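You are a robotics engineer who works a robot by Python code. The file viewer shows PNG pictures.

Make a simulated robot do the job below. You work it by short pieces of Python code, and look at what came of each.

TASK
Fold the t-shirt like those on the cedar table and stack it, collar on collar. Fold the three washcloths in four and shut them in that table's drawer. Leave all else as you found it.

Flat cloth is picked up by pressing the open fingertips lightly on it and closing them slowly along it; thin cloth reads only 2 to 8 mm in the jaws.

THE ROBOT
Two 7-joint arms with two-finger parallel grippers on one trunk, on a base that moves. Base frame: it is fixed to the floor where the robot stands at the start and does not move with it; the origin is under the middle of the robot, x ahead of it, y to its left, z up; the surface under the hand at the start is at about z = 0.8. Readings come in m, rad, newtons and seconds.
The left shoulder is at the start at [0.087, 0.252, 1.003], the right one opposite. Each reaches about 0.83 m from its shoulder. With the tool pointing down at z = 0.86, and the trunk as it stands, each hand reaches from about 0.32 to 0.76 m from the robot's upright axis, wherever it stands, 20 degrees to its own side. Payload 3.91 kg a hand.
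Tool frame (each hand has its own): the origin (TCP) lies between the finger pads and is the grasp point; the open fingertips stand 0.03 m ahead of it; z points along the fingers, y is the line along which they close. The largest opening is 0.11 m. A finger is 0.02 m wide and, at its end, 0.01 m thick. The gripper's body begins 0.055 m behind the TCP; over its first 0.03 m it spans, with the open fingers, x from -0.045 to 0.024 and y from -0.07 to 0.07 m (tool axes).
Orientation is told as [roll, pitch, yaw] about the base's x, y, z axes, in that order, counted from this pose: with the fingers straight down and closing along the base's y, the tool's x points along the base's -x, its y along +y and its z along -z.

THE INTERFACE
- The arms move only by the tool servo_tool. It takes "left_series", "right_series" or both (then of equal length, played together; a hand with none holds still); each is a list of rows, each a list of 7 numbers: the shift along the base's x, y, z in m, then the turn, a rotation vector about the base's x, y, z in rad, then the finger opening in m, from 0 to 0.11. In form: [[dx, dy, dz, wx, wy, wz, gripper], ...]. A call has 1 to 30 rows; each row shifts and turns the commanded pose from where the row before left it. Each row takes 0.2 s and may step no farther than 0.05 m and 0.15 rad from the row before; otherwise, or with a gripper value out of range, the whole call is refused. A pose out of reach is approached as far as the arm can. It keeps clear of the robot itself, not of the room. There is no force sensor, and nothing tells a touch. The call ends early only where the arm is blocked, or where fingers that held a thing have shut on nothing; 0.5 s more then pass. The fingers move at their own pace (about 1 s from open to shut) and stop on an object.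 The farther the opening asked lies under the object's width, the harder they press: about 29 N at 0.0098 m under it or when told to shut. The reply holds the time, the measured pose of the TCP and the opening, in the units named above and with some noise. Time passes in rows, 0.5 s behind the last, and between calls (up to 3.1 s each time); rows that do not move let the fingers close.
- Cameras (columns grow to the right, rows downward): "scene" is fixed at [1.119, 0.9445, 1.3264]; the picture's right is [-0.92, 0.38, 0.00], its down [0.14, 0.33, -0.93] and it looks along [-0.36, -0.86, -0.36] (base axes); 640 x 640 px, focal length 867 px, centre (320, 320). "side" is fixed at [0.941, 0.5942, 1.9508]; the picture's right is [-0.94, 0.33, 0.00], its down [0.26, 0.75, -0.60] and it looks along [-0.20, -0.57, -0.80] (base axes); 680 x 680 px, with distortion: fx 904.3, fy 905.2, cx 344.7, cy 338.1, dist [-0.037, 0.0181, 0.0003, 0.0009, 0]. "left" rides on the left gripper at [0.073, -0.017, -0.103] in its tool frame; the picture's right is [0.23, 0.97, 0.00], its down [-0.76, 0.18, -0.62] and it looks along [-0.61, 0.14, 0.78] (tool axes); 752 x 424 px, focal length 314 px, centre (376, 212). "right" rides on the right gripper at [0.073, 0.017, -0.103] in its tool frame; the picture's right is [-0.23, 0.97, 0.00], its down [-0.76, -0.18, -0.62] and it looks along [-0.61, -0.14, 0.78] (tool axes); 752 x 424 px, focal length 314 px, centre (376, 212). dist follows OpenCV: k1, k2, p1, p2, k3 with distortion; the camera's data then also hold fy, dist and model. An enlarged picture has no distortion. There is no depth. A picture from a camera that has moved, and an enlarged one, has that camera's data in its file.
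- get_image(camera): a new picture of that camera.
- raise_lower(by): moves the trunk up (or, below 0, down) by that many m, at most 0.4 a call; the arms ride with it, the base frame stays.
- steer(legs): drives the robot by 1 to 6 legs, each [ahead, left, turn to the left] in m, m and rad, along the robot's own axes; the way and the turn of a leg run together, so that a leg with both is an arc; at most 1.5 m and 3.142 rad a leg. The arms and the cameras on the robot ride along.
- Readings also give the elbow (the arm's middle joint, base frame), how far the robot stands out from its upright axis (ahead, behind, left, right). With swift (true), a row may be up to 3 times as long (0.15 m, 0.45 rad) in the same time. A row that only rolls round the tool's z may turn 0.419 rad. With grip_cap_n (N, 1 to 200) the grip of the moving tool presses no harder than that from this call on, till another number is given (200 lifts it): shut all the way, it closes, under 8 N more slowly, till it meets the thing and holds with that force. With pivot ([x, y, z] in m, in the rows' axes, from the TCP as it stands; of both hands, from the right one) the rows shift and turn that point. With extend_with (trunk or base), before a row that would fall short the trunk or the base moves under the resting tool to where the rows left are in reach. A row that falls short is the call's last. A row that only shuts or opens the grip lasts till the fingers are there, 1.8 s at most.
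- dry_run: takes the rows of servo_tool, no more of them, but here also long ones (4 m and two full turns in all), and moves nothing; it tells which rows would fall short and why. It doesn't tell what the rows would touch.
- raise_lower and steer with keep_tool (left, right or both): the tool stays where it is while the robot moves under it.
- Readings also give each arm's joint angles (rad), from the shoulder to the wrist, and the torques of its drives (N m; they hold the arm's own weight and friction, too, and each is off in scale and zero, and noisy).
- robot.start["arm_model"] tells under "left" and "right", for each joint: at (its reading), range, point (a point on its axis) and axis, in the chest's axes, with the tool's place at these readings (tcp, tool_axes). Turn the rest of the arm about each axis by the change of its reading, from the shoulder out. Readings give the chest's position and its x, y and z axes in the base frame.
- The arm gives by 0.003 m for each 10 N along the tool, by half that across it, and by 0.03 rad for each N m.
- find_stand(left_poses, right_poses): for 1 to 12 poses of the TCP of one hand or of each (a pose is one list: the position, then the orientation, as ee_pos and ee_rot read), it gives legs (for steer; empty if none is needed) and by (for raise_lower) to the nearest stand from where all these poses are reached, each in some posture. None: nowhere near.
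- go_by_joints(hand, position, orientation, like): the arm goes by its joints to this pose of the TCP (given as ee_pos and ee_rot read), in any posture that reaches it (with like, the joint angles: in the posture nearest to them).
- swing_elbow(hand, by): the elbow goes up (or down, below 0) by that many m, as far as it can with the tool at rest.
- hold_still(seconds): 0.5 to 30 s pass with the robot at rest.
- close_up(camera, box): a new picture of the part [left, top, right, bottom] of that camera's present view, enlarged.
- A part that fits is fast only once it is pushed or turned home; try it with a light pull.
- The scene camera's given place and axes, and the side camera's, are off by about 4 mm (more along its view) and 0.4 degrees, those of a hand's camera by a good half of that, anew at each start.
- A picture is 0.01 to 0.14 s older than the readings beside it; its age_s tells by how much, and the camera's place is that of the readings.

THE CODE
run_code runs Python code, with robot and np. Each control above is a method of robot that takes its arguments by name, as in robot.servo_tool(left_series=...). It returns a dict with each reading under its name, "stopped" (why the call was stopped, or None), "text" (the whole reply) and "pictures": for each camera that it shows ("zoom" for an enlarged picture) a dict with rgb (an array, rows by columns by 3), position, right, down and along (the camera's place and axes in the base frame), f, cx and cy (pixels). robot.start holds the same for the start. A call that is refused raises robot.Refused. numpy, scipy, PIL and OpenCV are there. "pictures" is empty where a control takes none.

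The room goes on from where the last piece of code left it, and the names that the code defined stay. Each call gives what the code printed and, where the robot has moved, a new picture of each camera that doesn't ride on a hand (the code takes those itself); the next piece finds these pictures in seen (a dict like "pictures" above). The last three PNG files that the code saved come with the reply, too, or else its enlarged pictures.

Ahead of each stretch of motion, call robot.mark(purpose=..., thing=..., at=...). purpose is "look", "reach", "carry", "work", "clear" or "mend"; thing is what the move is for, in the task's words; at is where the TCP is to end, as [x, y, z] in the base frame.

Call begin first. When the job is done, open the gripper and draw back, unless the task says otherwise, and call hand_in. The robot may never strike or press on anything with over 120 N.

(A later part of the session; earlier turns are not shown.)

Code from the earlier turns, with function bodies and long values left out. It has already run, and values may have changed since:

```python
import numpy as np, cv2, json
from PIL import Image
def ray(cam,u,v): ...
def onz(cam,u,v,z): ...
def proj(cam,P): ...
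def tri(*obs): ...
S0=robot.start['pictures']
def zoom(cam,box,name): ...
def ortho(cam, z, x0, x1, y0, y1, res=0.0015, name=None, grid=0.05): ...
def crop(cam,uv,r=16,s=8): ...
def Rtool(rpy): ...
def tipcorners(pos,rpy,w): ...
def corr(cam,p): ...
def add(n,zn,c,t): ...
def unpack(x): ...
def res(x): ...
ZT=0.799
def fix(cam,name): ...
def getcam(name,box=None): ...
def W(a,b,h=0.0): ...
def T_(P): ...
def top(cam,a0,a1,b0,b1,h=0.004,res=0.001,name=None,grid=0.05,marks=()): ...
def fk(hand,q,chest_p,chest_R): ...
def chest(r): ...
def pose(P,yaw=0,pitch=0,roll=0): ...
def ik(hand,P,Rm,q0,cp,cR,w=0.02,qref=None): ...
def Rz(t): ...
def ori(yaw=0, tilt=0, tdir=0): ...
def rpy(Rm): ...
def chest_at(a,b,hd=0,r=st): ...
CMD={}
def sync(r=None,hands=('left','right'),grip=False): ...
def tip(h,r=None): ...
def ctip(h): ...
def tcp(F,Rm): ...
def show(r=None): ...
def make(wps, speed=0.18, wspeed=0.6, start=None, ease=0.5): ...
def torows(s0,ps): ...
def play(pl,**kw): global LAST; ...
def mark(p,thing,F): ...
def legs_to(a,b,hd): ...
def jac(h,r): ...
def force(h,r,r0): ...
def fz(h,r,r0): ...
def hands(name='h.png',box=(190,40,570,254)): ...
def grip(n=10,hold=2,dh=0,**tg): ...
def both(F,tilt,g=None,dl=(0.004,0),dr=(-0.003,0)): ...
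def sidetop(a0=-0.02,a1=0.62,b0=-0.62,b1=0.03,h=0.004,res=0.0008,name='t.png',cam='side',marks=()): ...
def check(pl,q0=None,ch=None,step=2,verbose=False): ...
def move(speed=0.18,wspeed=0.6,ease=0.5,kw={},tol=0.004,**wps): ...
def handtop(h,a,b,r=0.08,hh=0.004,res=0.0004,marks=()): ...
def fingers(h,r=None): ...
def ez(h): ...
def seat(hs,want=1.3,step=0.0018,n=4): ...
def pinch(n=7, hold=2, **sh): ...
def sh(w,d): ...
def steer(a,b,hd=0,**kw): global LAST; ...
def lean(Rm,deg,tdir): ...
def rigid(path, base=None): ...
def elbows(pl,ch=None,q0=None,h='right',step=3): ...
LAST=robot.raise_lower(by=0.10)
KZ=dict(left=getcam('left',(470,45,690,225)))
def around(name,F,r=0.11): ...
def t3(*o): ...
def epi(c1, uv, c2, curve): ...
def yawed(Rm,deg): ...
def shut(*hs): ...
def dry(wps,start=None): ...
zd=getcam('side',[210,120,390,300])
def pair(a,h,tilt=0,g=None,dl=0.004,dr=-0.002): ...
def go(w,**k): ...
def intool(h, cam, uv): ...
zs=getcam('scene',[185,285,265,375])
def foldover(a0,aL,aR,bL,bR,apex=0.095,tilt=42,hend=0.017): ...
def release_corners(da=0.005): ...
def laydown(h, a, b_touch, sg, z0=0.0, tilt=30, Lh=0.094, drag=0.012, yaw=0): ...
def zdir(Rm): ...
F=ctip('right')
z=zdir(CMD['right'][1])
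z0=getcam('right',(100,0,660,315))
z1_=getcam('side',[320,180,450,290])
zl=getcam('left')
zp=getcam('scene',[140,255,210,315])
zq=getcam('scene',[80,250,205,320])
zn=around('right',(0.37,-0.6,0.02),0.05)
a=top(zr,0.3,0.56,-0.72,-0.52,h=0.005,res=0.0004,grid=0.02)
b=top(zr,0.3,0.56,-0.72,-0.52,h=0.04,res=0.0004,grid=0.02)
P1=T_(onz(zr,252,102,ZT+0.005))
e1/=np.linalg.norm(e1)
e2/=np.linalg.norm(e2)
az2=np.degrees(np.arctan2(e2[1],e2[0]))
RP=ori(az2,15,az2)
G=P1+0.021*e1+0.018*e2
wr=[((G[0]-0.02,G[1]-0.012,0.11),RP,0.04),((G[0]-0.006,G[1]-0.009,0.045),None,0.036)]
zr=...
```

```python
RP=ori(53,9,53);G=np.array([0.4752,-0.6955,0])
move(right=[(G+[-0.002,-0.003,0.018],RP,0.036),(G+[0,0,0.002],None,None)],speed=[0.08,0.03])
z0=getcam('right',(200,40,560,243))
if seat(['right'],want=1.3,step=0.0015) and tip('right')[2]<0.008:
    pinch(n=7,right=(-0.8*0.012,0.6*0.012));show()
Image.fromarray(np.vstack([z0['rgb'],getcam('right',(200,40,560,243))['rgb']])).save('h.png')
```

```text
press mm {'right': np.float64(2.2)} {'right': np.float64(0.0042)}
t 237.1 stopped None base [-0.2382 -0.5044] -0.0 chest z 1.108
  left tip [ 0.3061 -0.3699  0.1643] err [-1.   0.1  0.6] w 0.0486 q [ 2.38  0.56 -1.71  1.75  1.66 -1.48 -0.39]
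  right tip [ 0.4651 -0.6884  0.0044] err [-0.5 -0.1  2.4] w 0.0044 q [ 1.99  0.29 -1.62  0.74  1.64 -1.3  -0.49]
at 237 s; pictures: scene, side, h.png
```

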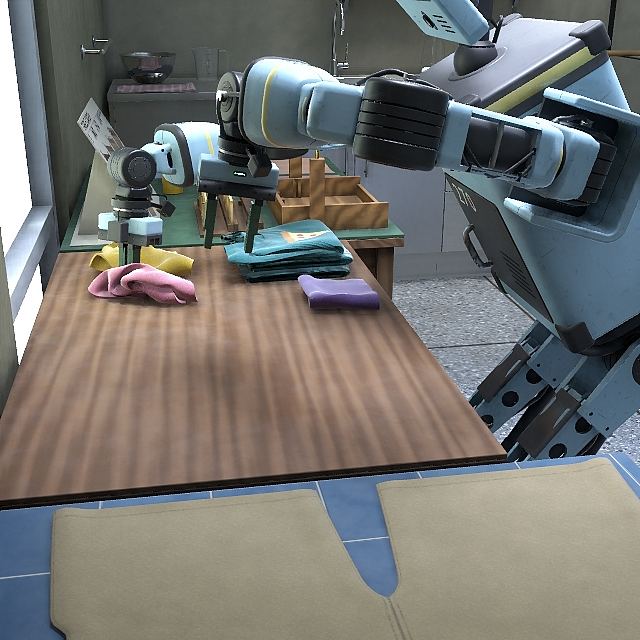

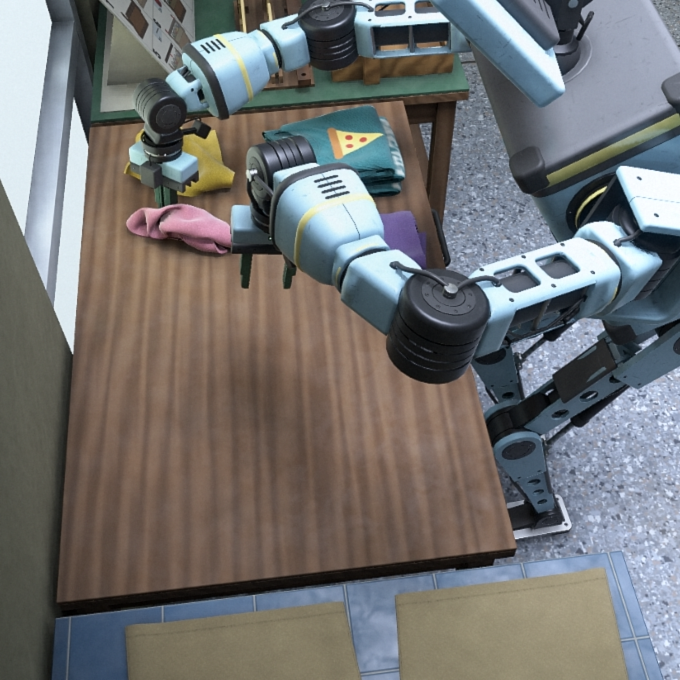

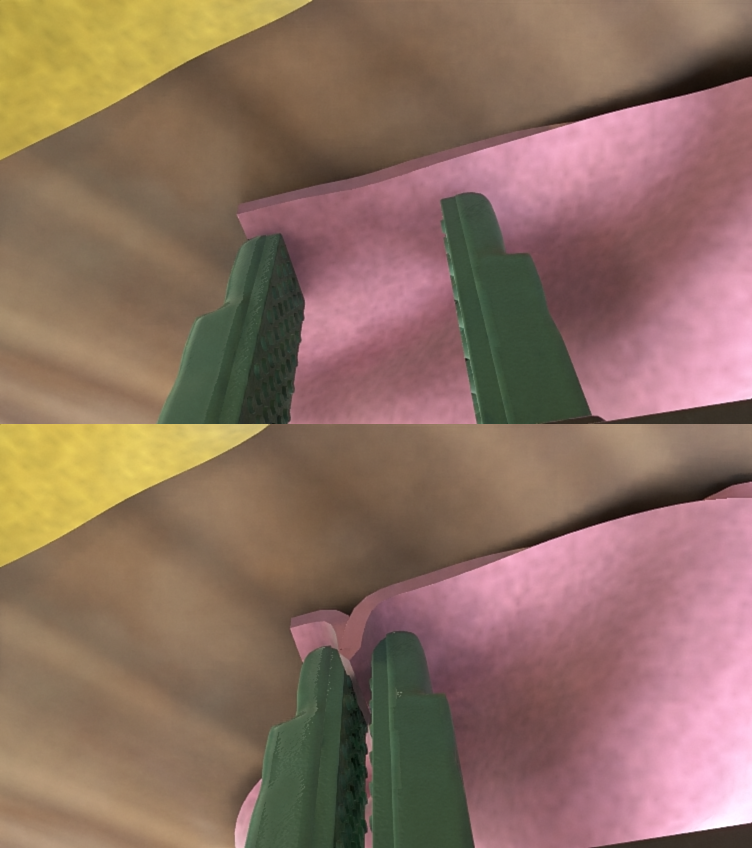

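```python
wr=[((0.46,-0.68,0.07),ori(58,12,50),None),((0.42,-0.62,0.23),ori(78,22,40),None),((0.37,-0.575,0.385),ori(100,35,35),None)]
wl=[((0.315,-0.368,0.168),ori(-90,22,-75),None),((0.335,-0.365,0.178),ori(-90,52,-88),None),((0.355,-0.36,0.19),ori(-90,82,-90),0.045)]
mark('work','pink washcloth',wr[-1][0])
move(left=wl,right=wr,speed=0.15);robot.hold_still(seconds=0.5);show()
def airpics(F,hand,r=0.13):
    global zs,zd,zh
    def sq(name):
        c=fix(S0[name],name);uv=proj(c,W(*F))[0];R_=r*c['f']/np.linalg.norm(W(*F)-c['position']);n=c['rgb'].shape[0]
        x=np.clip(uv[0],R_,n-R_);y=np.clip(uv[1],R_,n-R_);return getcam(name,[x-R_,y-R_,x+R_,y+R_])
    zs=sq('scene');zd=sq('side');zh=getcam(hand,(190,0,570,240))
    Image.fromarray(np.hstack([zs['rgb'],zd['rgb'][:640]])).save('z1.png');Image.fromarray(zh['rgb']).save('h.png')
airpics((0.37,-0.55,0.22),'left',0.18)
```

```text
t 241.4 stopped None base [-0.2382 -0.5044] -0.0 chest z 1.1092
  left tip [ 0.3541 -0.36    0.1906] err [-0.9  0.2  0.7] w 0.0458 q [ 1.6   0.78 -0.99  1.35  2.54 -1.15 -1.36]
  right tip [ 0.3701 -0.575   0.3866] err [-0.   0.   1.5] w 0.0042 q [ 2.53  0.47 -1.4   1.44  1.67 -1.42 -0.7 ]
at 242 s; pictures: scene, side, z1.png, h.png
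```

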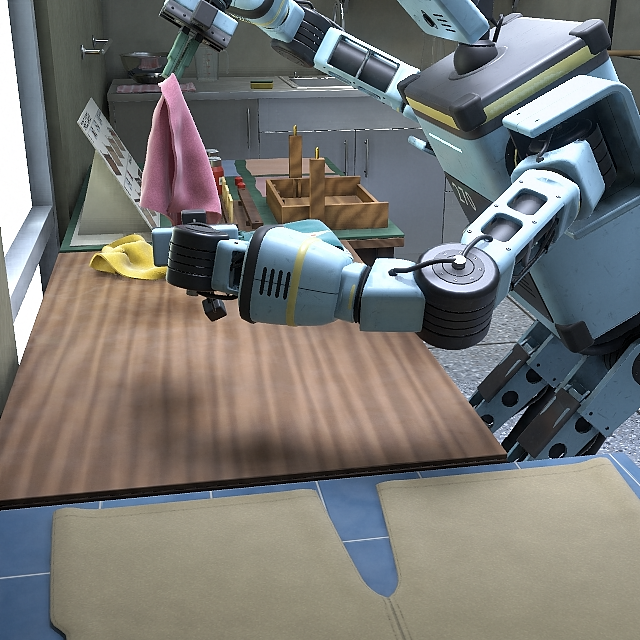

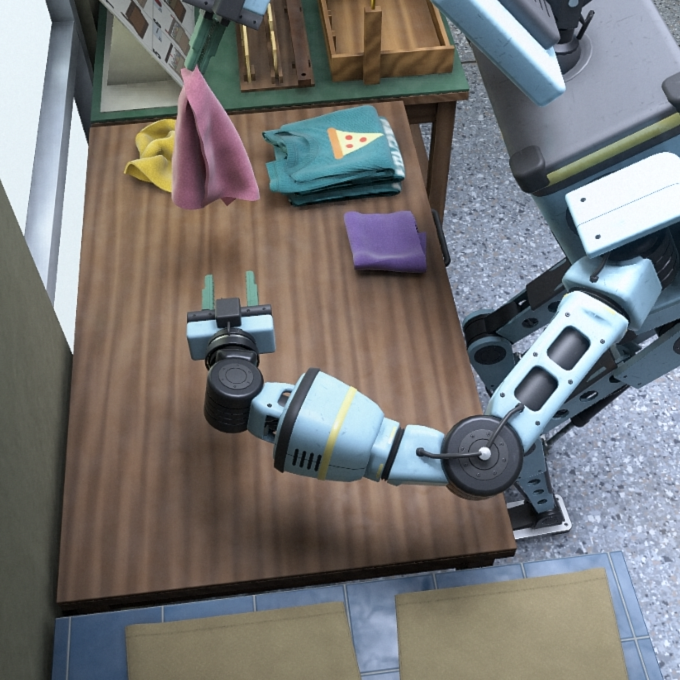

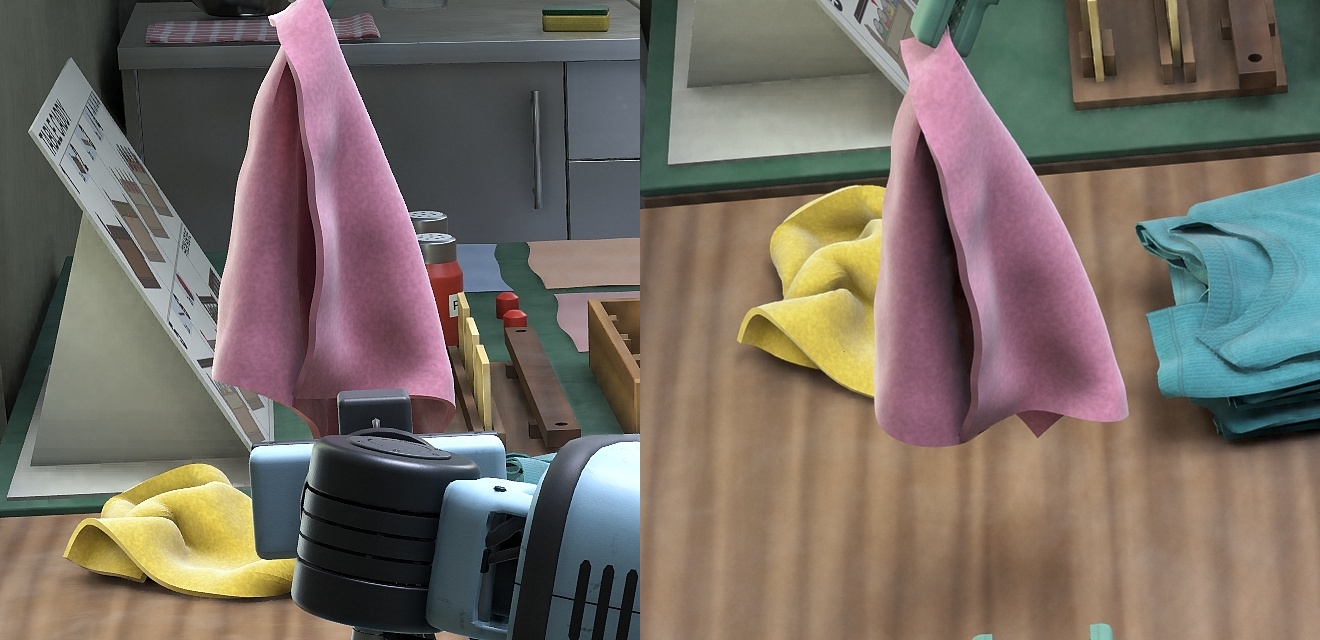

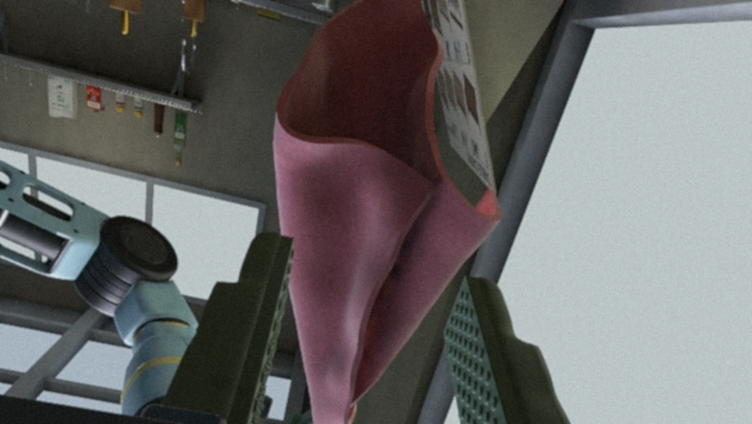

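```python
C=t3((zs,297,402),(zd,320,441),(zh,436,182))
N=t3((zs,455,405),(zd,487,417),(zh,277,112))
Ff=t3((zs,213,378),(zd,236,408),(zh,499,214))
botL=[(436,182),(400,158),(370,144),(330,141),(295,133),(279,115)]
for uv in((345,428),(370,414),(410,414),(450,421)): epi(zd,uv,zh,botL)
print('edge up');edgeL=[(436,182),(405,235),(385,270),(365,315),(358,380)]
for uv in((308,370),(313,310),(320,255)): epi(zs,uv,zh,edgeL)
print('other fold');othL=[(499,214),(470,205),(447,180),(432,140),(429,85)]
for uv in((250,433),(280,445),(310,445)): epi(zd,uv,zh,othL)
Image.fromarray(getcam('left',(330,20,470,140))['rgb']).save('h.png')
```

```text
[ 0.3894 -0.5132  0.1852] [0.0035, 0.0022, 0.0053]
[ 0.3027 -0.5352  0.1733] [0.0031, 0.0028, 0.0056]
[ 0.4322 -0.53    0.1967] [0.0024, 0.0037, 0.0055]
[ 0.375  -0.5288  0.1796] 0.0
[ 0.3615 -0.539   0.1782] 0.0
[ 0.3405 -0.5345  0.18  ] 0.0002
[ 0.3197 -0.5269  0.1796] 0.0002
edge up
[ 0.3793 -0.4787  0.2105] 0.0
[ 0.3749 -0.4884  0.2401] 0.0
[ 0.3713 -0.4546  0.275 ] 0.0024
other fold
[ 0.4229 -0.5173  0.1931] 0.0
[ 0.4083 -0.5124  0.1874] 0.0
[ 0.3942 -0.5247  0.1735] 0.0
at 245 s; pictures: h.png
```

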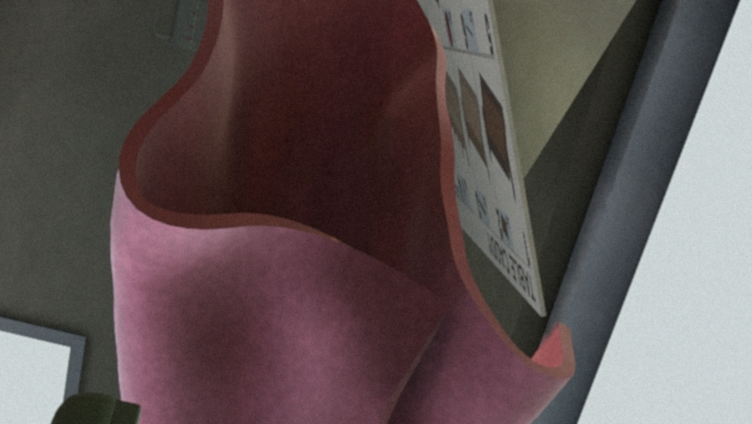

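```python
mark('reach','pink washcloth',(0.35,-0.54,0.2))
move(right=[((0.375,-0.575,0.385),yawed(CMD['right'][1],40),None)],left=[((0.352,-0.445,0.205),ori(-90,86,-90),0.04)],wspeed=0.45);show()
airpics((0.36,-0.55,0.22),'left',0.11)
```

```text
t 248.0 stopped None base [-0.2382 -0.5044] -0.0 chest z 1.1094
  left tip [ 0.3505 -0.4449  0.2051] err [-1.5  0.4  0.2] w 0.0397 q [ 1.56  0.64 -0.95  1.43  2.45 -0.99 -1.28]
  right tip [ 0.3746 -0.5748  0.3857] err [-0.4  0.2  0.6] w 0.0042 q [ 2.41  0.4  -1.25  1.1   1.96 -1.55 -1.6 ]
at 248 s; pictures: scene, side, z1.png, h.png
```

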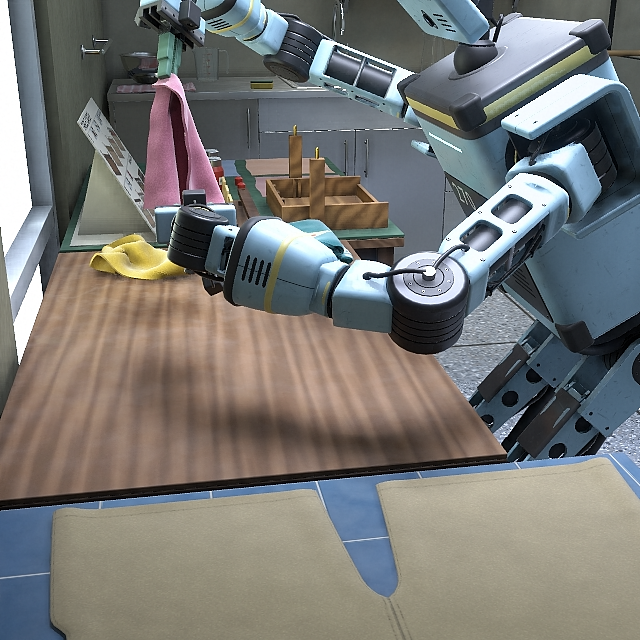

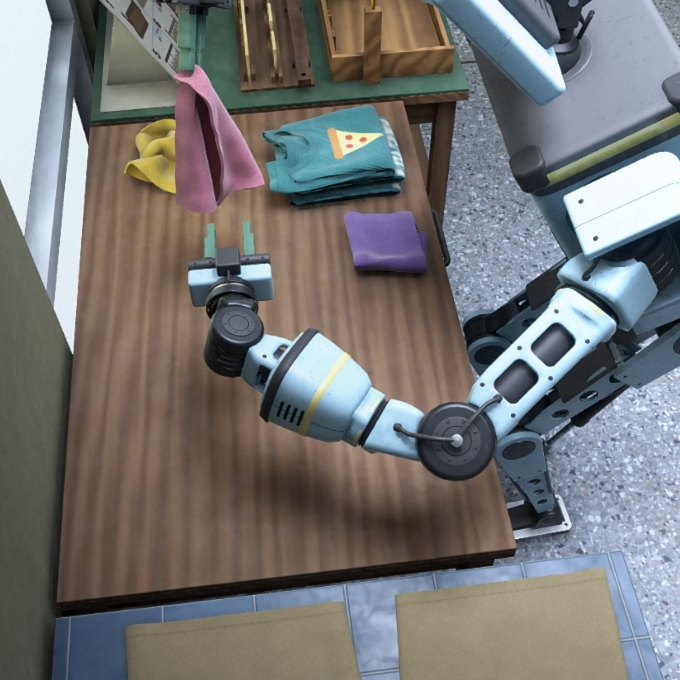

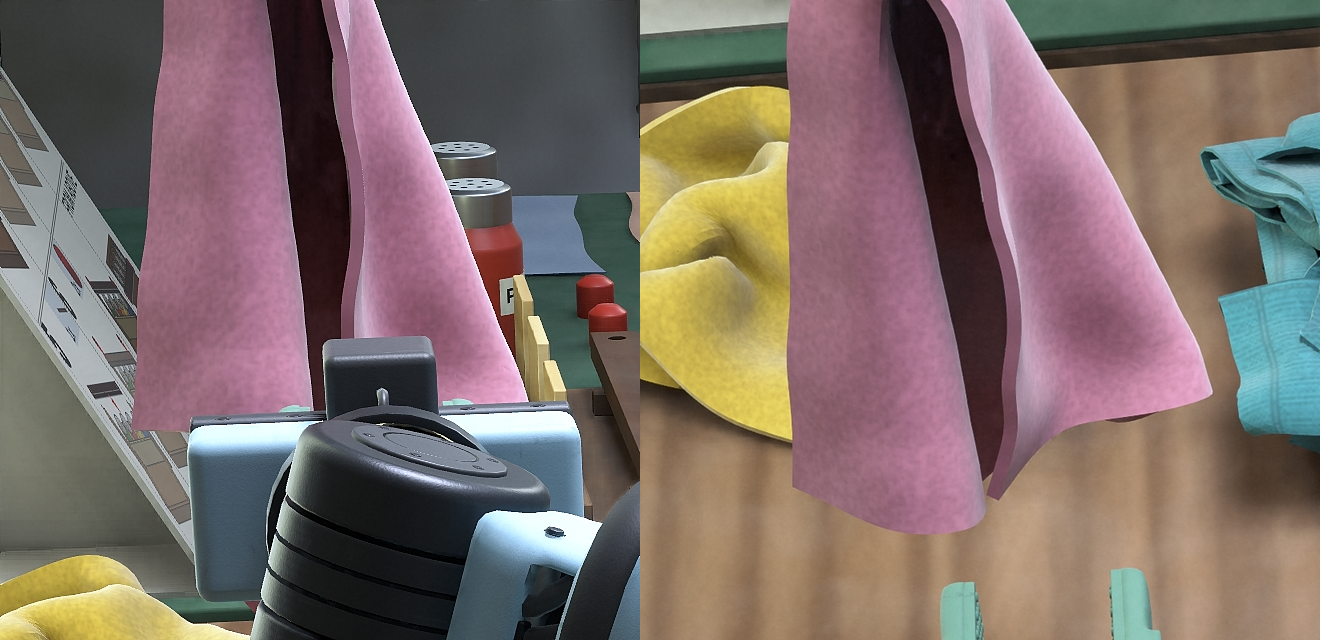

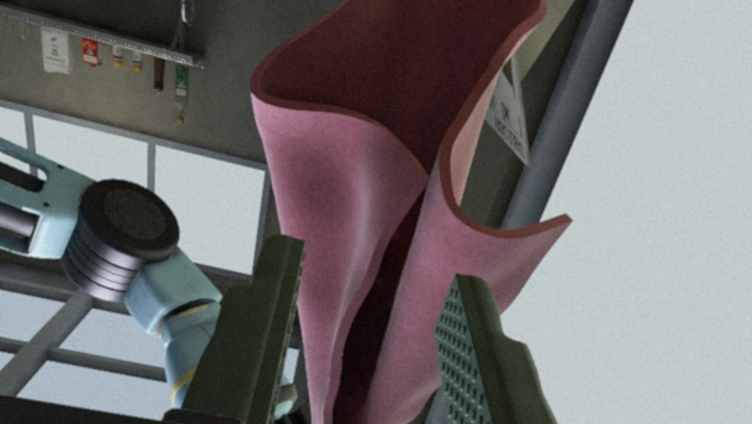

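```python
C=t3((zd,353,497),(zh,428,177))
def onb(cam,uv,b):
    o,d=ray(cam,*uv);o=T_(o);d=T_(W(0,0,0)+d)-T_(W(0,0,0));return o+d*(b-o[1])/d[1]
for b in(-0.515,-0.53):
    print(b,'flap edge',[onb(zh,uv,b).round(3) for uv in((428,177),(408,215),(383,262),(356,318))])
    print(b,'other    ',[onb(zh,uv,b).round(3) for uv in((434,177),(420,215),(404,265),(388,320))])
    print(b,'side flap',[onb(zd,uv,b).round(3) for uv in((353,497),(362,420),(364,330))],'other',[onb(zd,uv,b).round(3) for uv in((343,497),(329,420),(312,330))])
print('rest of flap');epi(zd,(415,436),zh,[(428,177),(400,140),(375,120),(330,106),(270,100)]);
```

```text
[ 0.3663 -0.5115  0.1886] [0.0045, 0.0045]
-0.515 flap edge [array([ 0.371, -0.515,  0.189]), array([ 0.368, -0.515,  0.204]), array([ 0.363, -0.515,  0.225]), array([ 0.358, -0.515,  0.252])]
-0.515 other     [array([ 0.374, -0.515,  0.189]), array([ 0.372, -0.515,  0.203]), array([ 0.372, -0.515,  0.225]), array([ 0.372, -0.515,  0.25 ])]
-0.515 side flap [array([ 0.362, -0.515,  0.186]), array([ 0.356, -0.515,  0.219]), array([ 0.351, -0.515,  0.256])] other [array([ 0.365, -0.515,  0.187]), array([ 0.366, -0.515,  0.22 ]), array([ 0.366, -0.515,  0.257])]
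-0.53 flap edge [array([ 0.374, -0.53 ,  0.193]), array([ 0.37 , -0.53 ,  0.209]), array([ 0.365, -0.53 ,  0.231]), array([ 0.36, -0.53,  0.26])]
-0.53 other     [array([ 0.376, -0.53 ,  0.192]), array([ 0.375, -0.53 ,  0.208]), array([ 0.375, -0.53 ,  0.231]), array([ 0.374, -0.53 ,  0.258])]
-0.53 side flap [array([ 0.363, -0.53 ,  0.172]), array([ 0.356, -0.53 ,  0.205]), array([ 0.352, -0.53 ,  0.242])] other [array([ 0.366, -0.53 ,  0.172]), array([ 0.367, -0.53 ,  0.206]), array([ 0.367, -0.53 ,  0.244])]
rest of flap
[ 0.3416 -0.5474  0.1795] 0.0002
at 248 s; pictures: none, as the robot has not moved
```

```python
RLh=ori(-100,86,-100)
move(left=[((0.3495,-0.487,0.238),RLh,0.038),((0.3415,-0.531,0.236),None,None)],speed=[0.1,0.05]);show()
airpics((0.36,-0.53,0.22),'left',0.08)
```

```text
t 250.5 stopped None base [-0.2382 -0.5044] -0.0 chest z 1.1086
  left tip [ 0.3402 -0.5312  0.2367] err [-1.3  0.1  0.8] w 0.0397 q [ 1.69  0.41 -1.    1.27  2.44 -1.09 -1.25]
  right tip [ 0.3746 -0.5749  0.3859] err [-0.4  0.1  0.8] w 0.0042 q [ 2.42  0.4  -1.25  1.1   1.96 -1.55 -1.6 ]
at 251 s; pictures: scene, side, z1.png, h.png
```

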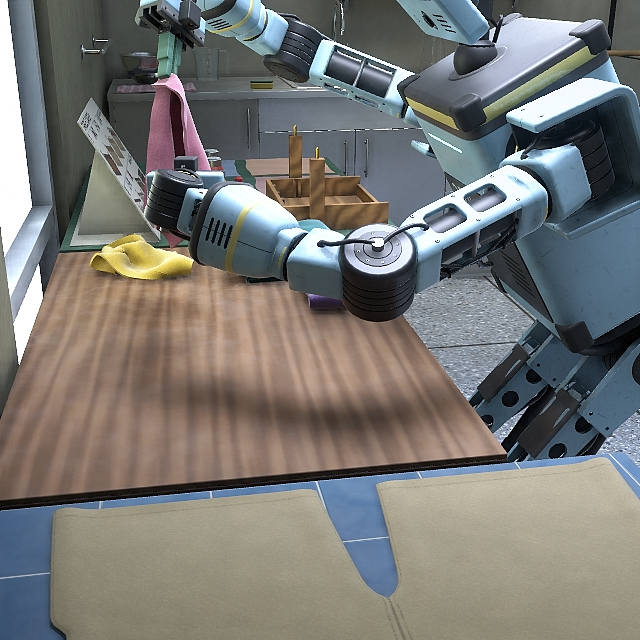

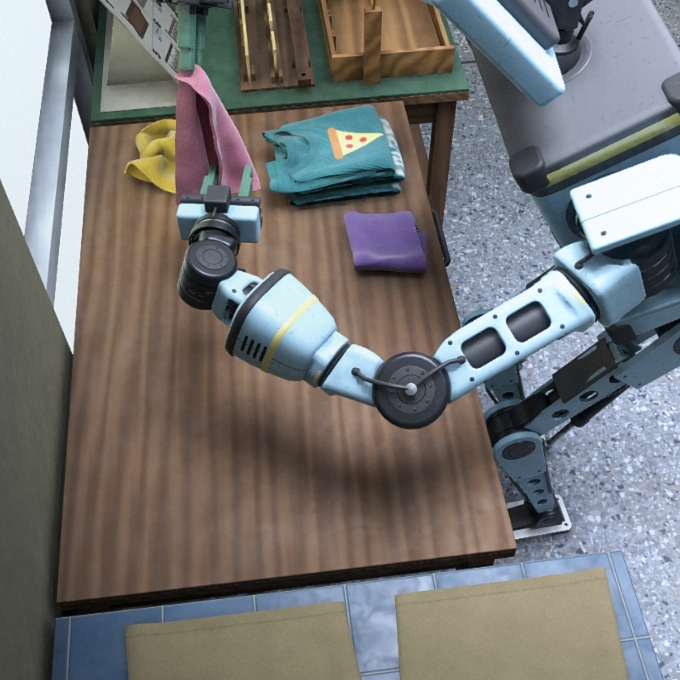

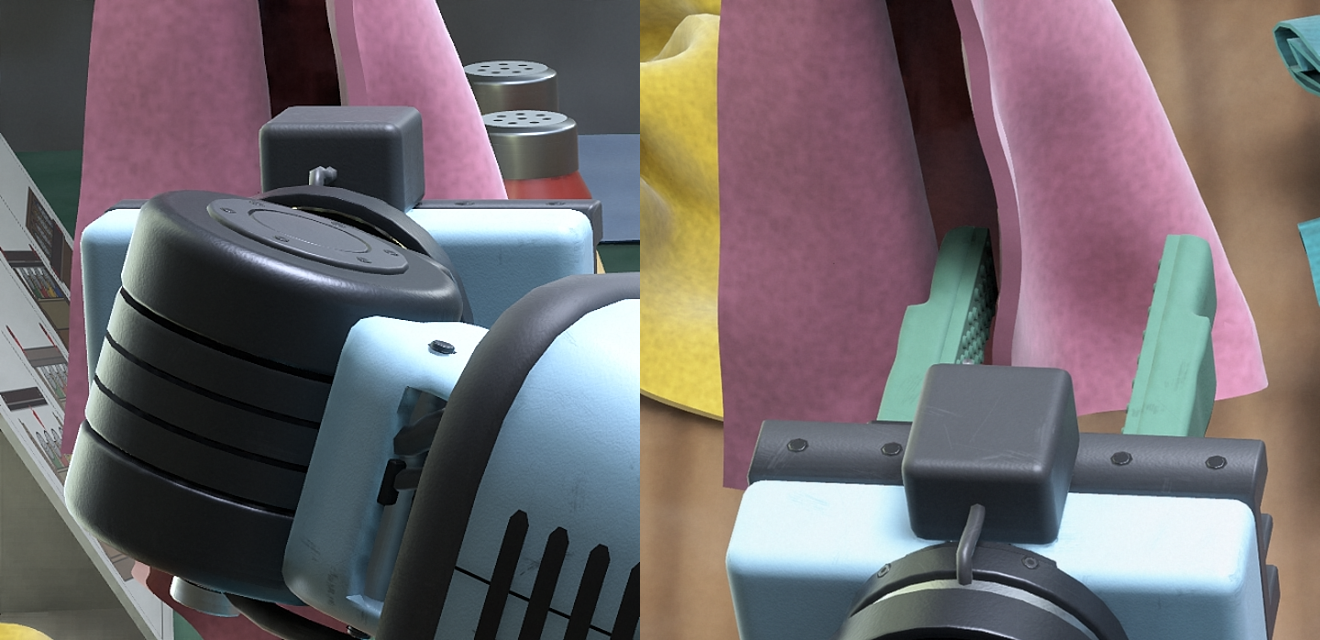

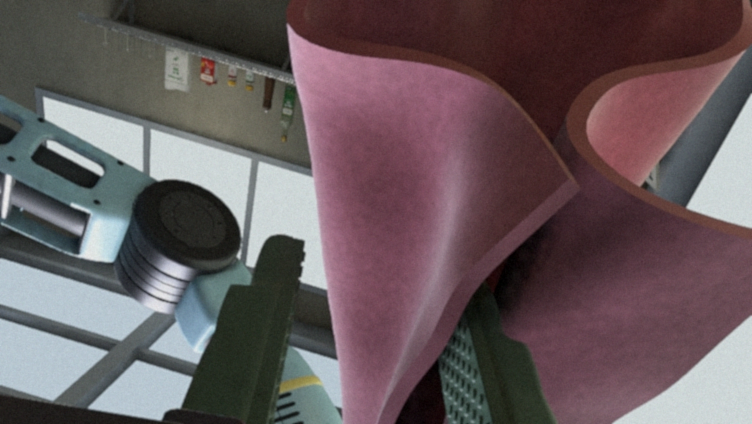

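```python
move(left=[((0.343,-0.540,0.206),None,None)],speed=0.04,ease=0.2)
z0=getcam('left',(230,40,530,240))
move(left=[((0.350,-0.542,0.206),None,0.0)],speed=0.02,ease=0.1);shut('left');show()
Image.fromarray(np.vstack([z0['rgb'],getcam('left',(230,40,530,240))['rgb']])).save('h.png')
```

```text
t 253.6 stopped None base [-0.2382 -0.5044] -0.0 chest z 1.1086
  left tip [ 0.348  -0.5422  0.2063] err [-1.9  0.2  0.3] w 0.0032 q [ 1.65  0.36 -0.99  1.19  2.42 -1.11 -1.32]
  right tip [ 0.3746 -0.5749  0.3859] err [-0.4  0.1  0.8] w 0.0042 q [ 2.42  0.4  -1.25  1.1   1.96 -1.55 -1.6 ]
at 254 s; pictures: scene, side, h.png
```

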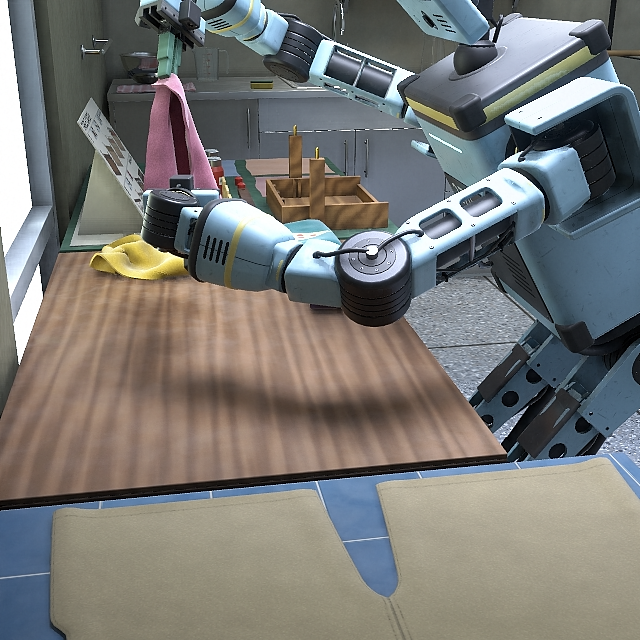

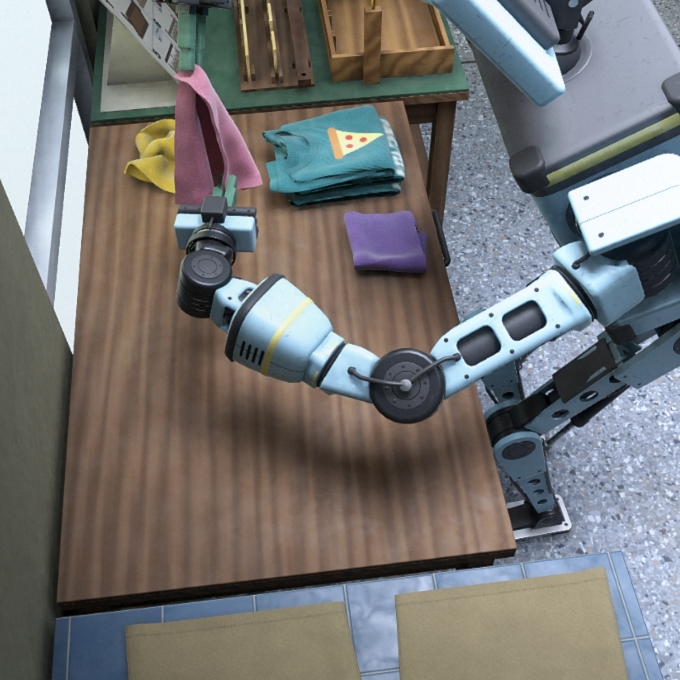

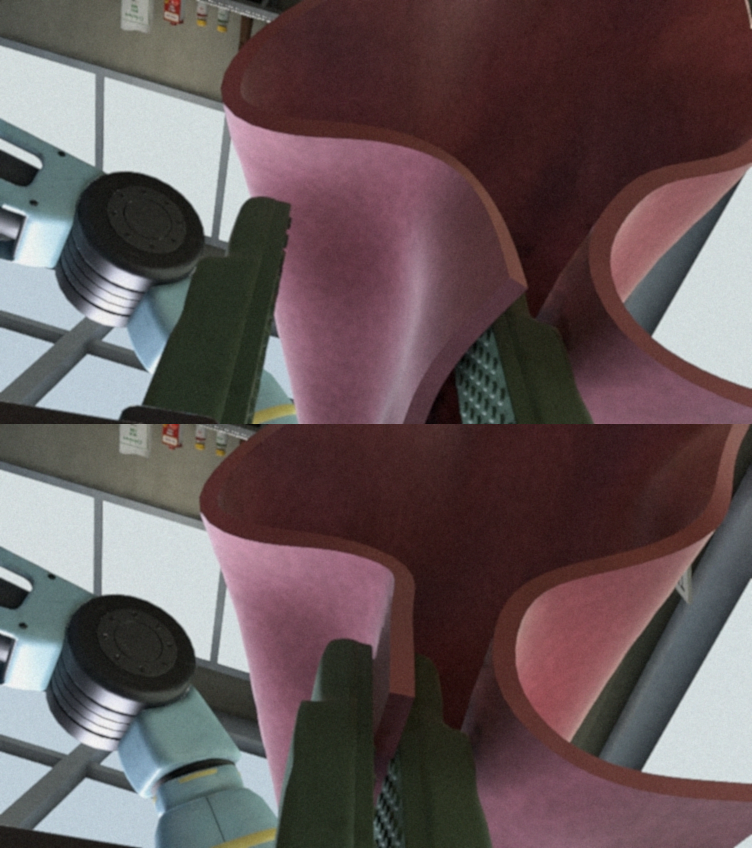

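```python
zl=getcam('left',(230,40,530,240));print('corner in left jaws',intool('left',zl,(403,272)))
wl=[((0.31,-0.44,0.225),ori(-95,50,-92),None),((0.235,-0.318,0.265),ori(-90,0),None)]
wr=[((0.33,-0.56,0.34),ori(115,25,55),None),((0.23,-0.522,0.248),ori(90,0),None)]
mark('work','pink washcloth',(0.23,-0.42,0.26))
move(left=wl,right=wr,speed=0.15,wspeed=0.6);show()
zs=getcam('scene',[190,110,370,340]);Image.fromarray(zs['rgb']).save('z1.png');hands(box=(100,0,660,315))
```

```text
corner in left jaws [ 0.0283  0.     -0.0519]
t 259.1 stopped None base [-0.2382 -0.5044] -0.0 chest z 1.1099
  left tip [ 0.2333 -0.3181  0.2661] err [-1.7  0.2  1.1] w 0.0032 q [ 2.46  0.7  -1.48  1.8   1.93 -1.82 -0.42]
  right tip [ 0.2296 -0.5218  0.249 ] err [-0.2  0.3  1. ] w 0.004 q [ 2.49  0.26 -1.57  1.59  1.96 -1.67 -0.22]
at 259 s; pictures: scene, side, z1.png, h.png
```

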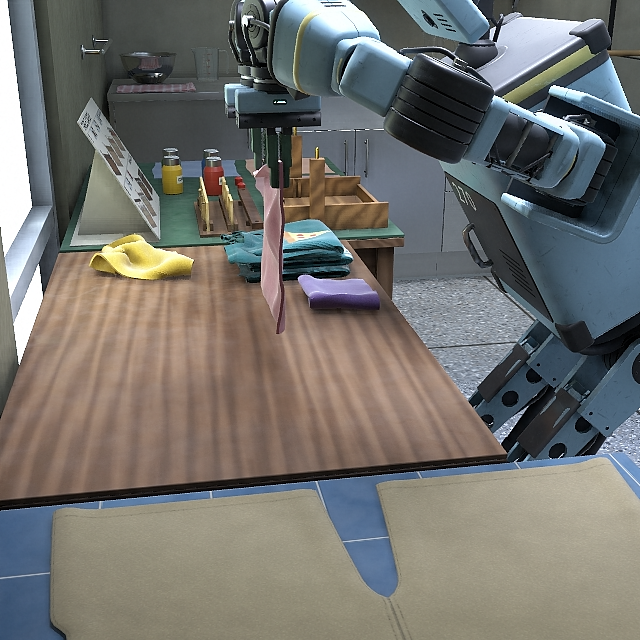

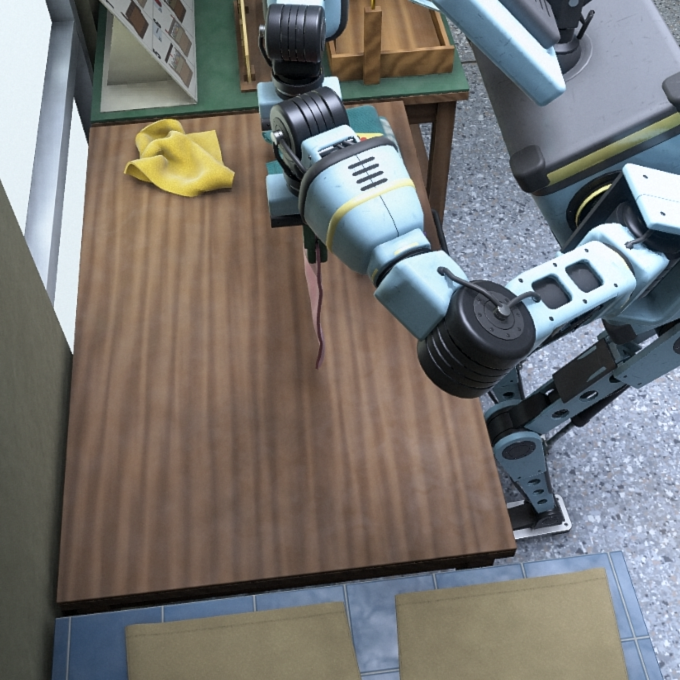

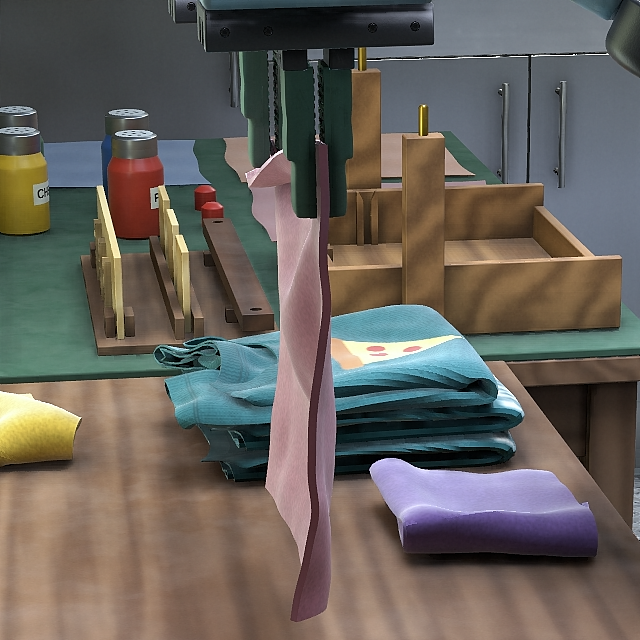

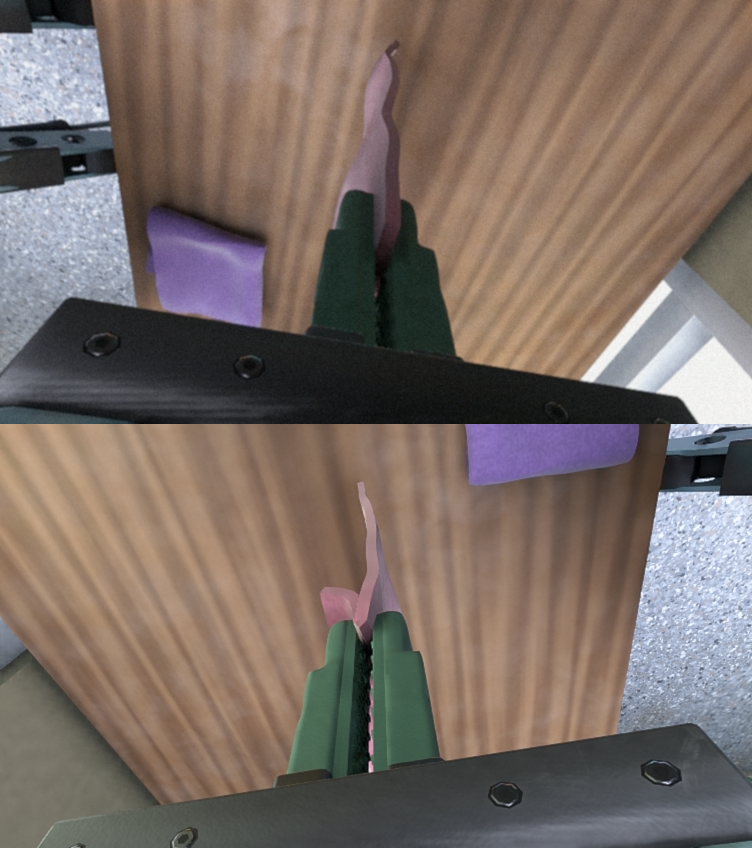

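```python
sdn=getcam('side');zl=getcam('left',(100,0,660,315));zr=getcam('right',(100,0,660,315))
BL=t3((zs,294,619),(sdn,316,369),(zl,396,42));BR=t3((zs,268,487),(zr,361,58));print(np.linalg.norm(BL-BR))
Ll=tip('left')[2]-BL[2];Lr=tip('right')[2]-BR[2];print(Ll,Lr)
Lh=float(np.clip((Ll+Lr)/2,0.2,0.22));dd=float(np.clip(Ll-Lr,0,0.015))
bl,br=-0.317,-0.523
def pair(a,h,s): return ((a+0.004+dd*s/2,bl,h+dd*(1-s)/2),ori(-90),None),((a-0.002-dd*s/2,br,h-dd*(1-s)/2),ori(90),None)
mark('work','pink washcloth',(0.41,-0.42,0.022))
go([pair(0.195,Lh+0.012,0),pair(0.21,Lh-0.006,0),pair(0.27,Lh-0.045,0.2),pair(0.355,0.075,0.7),pair(0.415,0.022,1)],speed=0.12);show()
sidetop(0.12,0.48,-0.62,-0.22,res=0.0006,cam='scene')
a=top(getcam('left'),0.18,0.46,-0.39,-0.25,h=0.004,res=0.0005,grid=0.02);b=top(getcam('right'),0.18,0.46,-0.6,-0.46,h=0.004,res=0.0005,grid=0.02)
Image.fromarray(np.hstack([a,b])).save('h.png')
```

```text
[ 0.2458 -0.2892  0.0589] [0.0048, 0.0045, 0.0006]
[ 0.2338 -0.5383  0.0473] [0.0018, 0.0018]
0.24969571688866582
0.20723737298897316 0.20171281463725754
t 265.6 stopped None base [-0.2382 -0.5044] -0.0 chest z 1.1092
  left tip [ 0.4203 -0.3165  0.0229] err [-1.4  0.7  0.9] w 0.0032 q [ 2.03  0.36 -1.65  0.98  1.58 -1.45 -0.95]
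  right tip [ 0.41   -0.5228  0.023 ] err [-0.3  0.3  1. ] w 0.004 q [ 2.05 -0.07 -1.74  0.66  1.68 -1.43 -0.84]
at 266 s; pictures: scene, side, t.png, h.png
```

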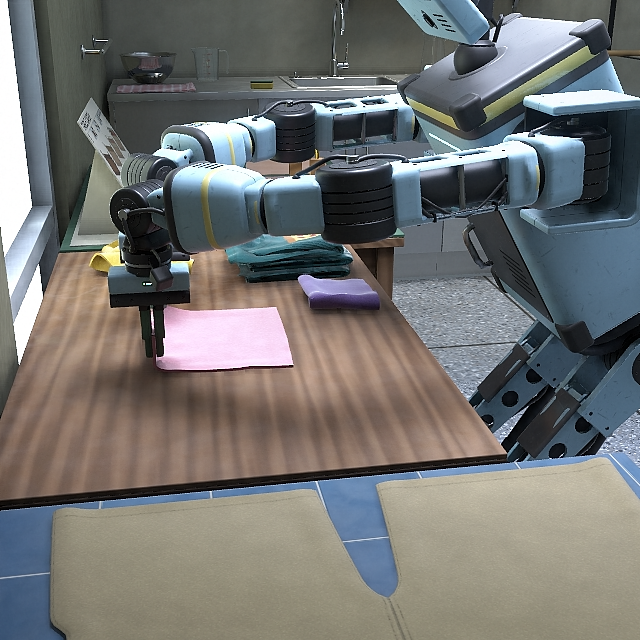

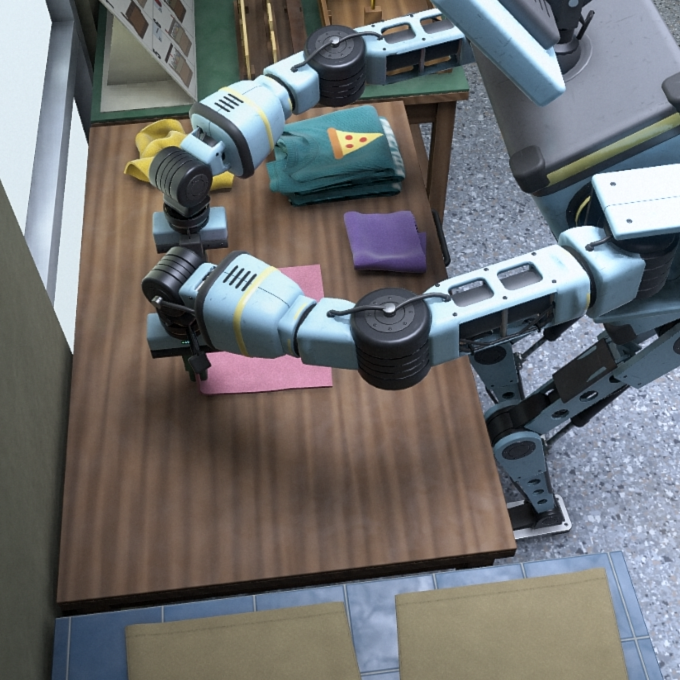

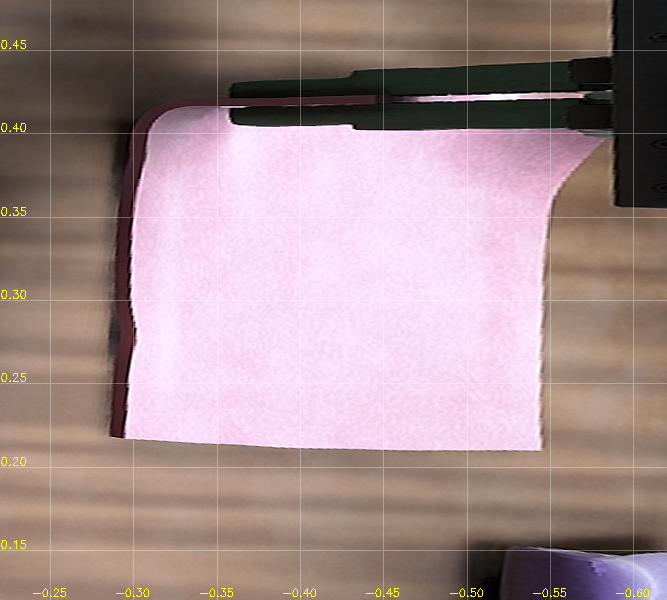

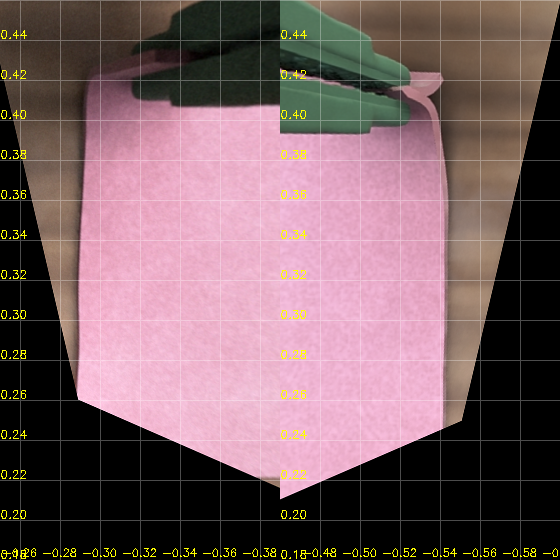

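```python
def foldover(aL,aR,bL,bR,apex=0.095,tilt=42,hend=0.018):
    L0,R0_=ctip('left'),ctip('right');wl=[];wr=[]
    for s,hh in((0.25,apex*0.76),(0.52,apex),(0.8,apex*0.62),(1,hend)):
        u=min(1,s*2)
        wl.append(((L0[0]+(aL-L0[0])*s,L0[1]+(bL-L0[1])*u,hh),ori(-90,tilt*s),None));wr.append(((R0_[0]+(aR-R0_[0])*s,R0_[1]+(bR-R0_[1])*u,hh),ori(90,tilt*s),None))
    move(left=wl,right=wr,speed=0.12)
mark('work','pink washcloth',(0.26,-0.42,0.018))
foldover(0.264,0.254,-0.3155,-0.5245,apex=0.08);show()
z0=getcam('scene',[190,270,330,390])
wl,wr=release_corners(da=0.001)
for w,h in((wl,'left'),(wr,'right')): w[1]=(w[1][0]-0.015*zdir(CMD[h][1]),None,0.022)
mark('clear','pink washcloth',(0.22,-0.42,0.06))
move(left=wl,right=wr,speed=[0.03,0.08],ease=0.2)
Image.fromarray(np.hstack([z0['rgb'],getcam('scene',[190,270,330,390])['rgb']])).save('z1.png');hands(box=(100,0,660,315))
```

```text
t 268.5 stopped None base [-0.2382 -0.5044] -0.0 chest z 1.1092
  left tip [ 0.263  -0.3162  0.0187] err [-1.1 -0.5  0.7] w 0.0032 q [ 1.97  0.85 -1.87  2.32  0.48 -1.37  0.12]
  right tip [ 0.2534 -0.524   0.0187] err [-0.5  0.6  0.7] w 0.0042 q [ 2.22  0.18 -2.08  2.08  0.74 -1.41  0.56]
at 270 s; pictures: scene, side, z1.png, h.png
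```

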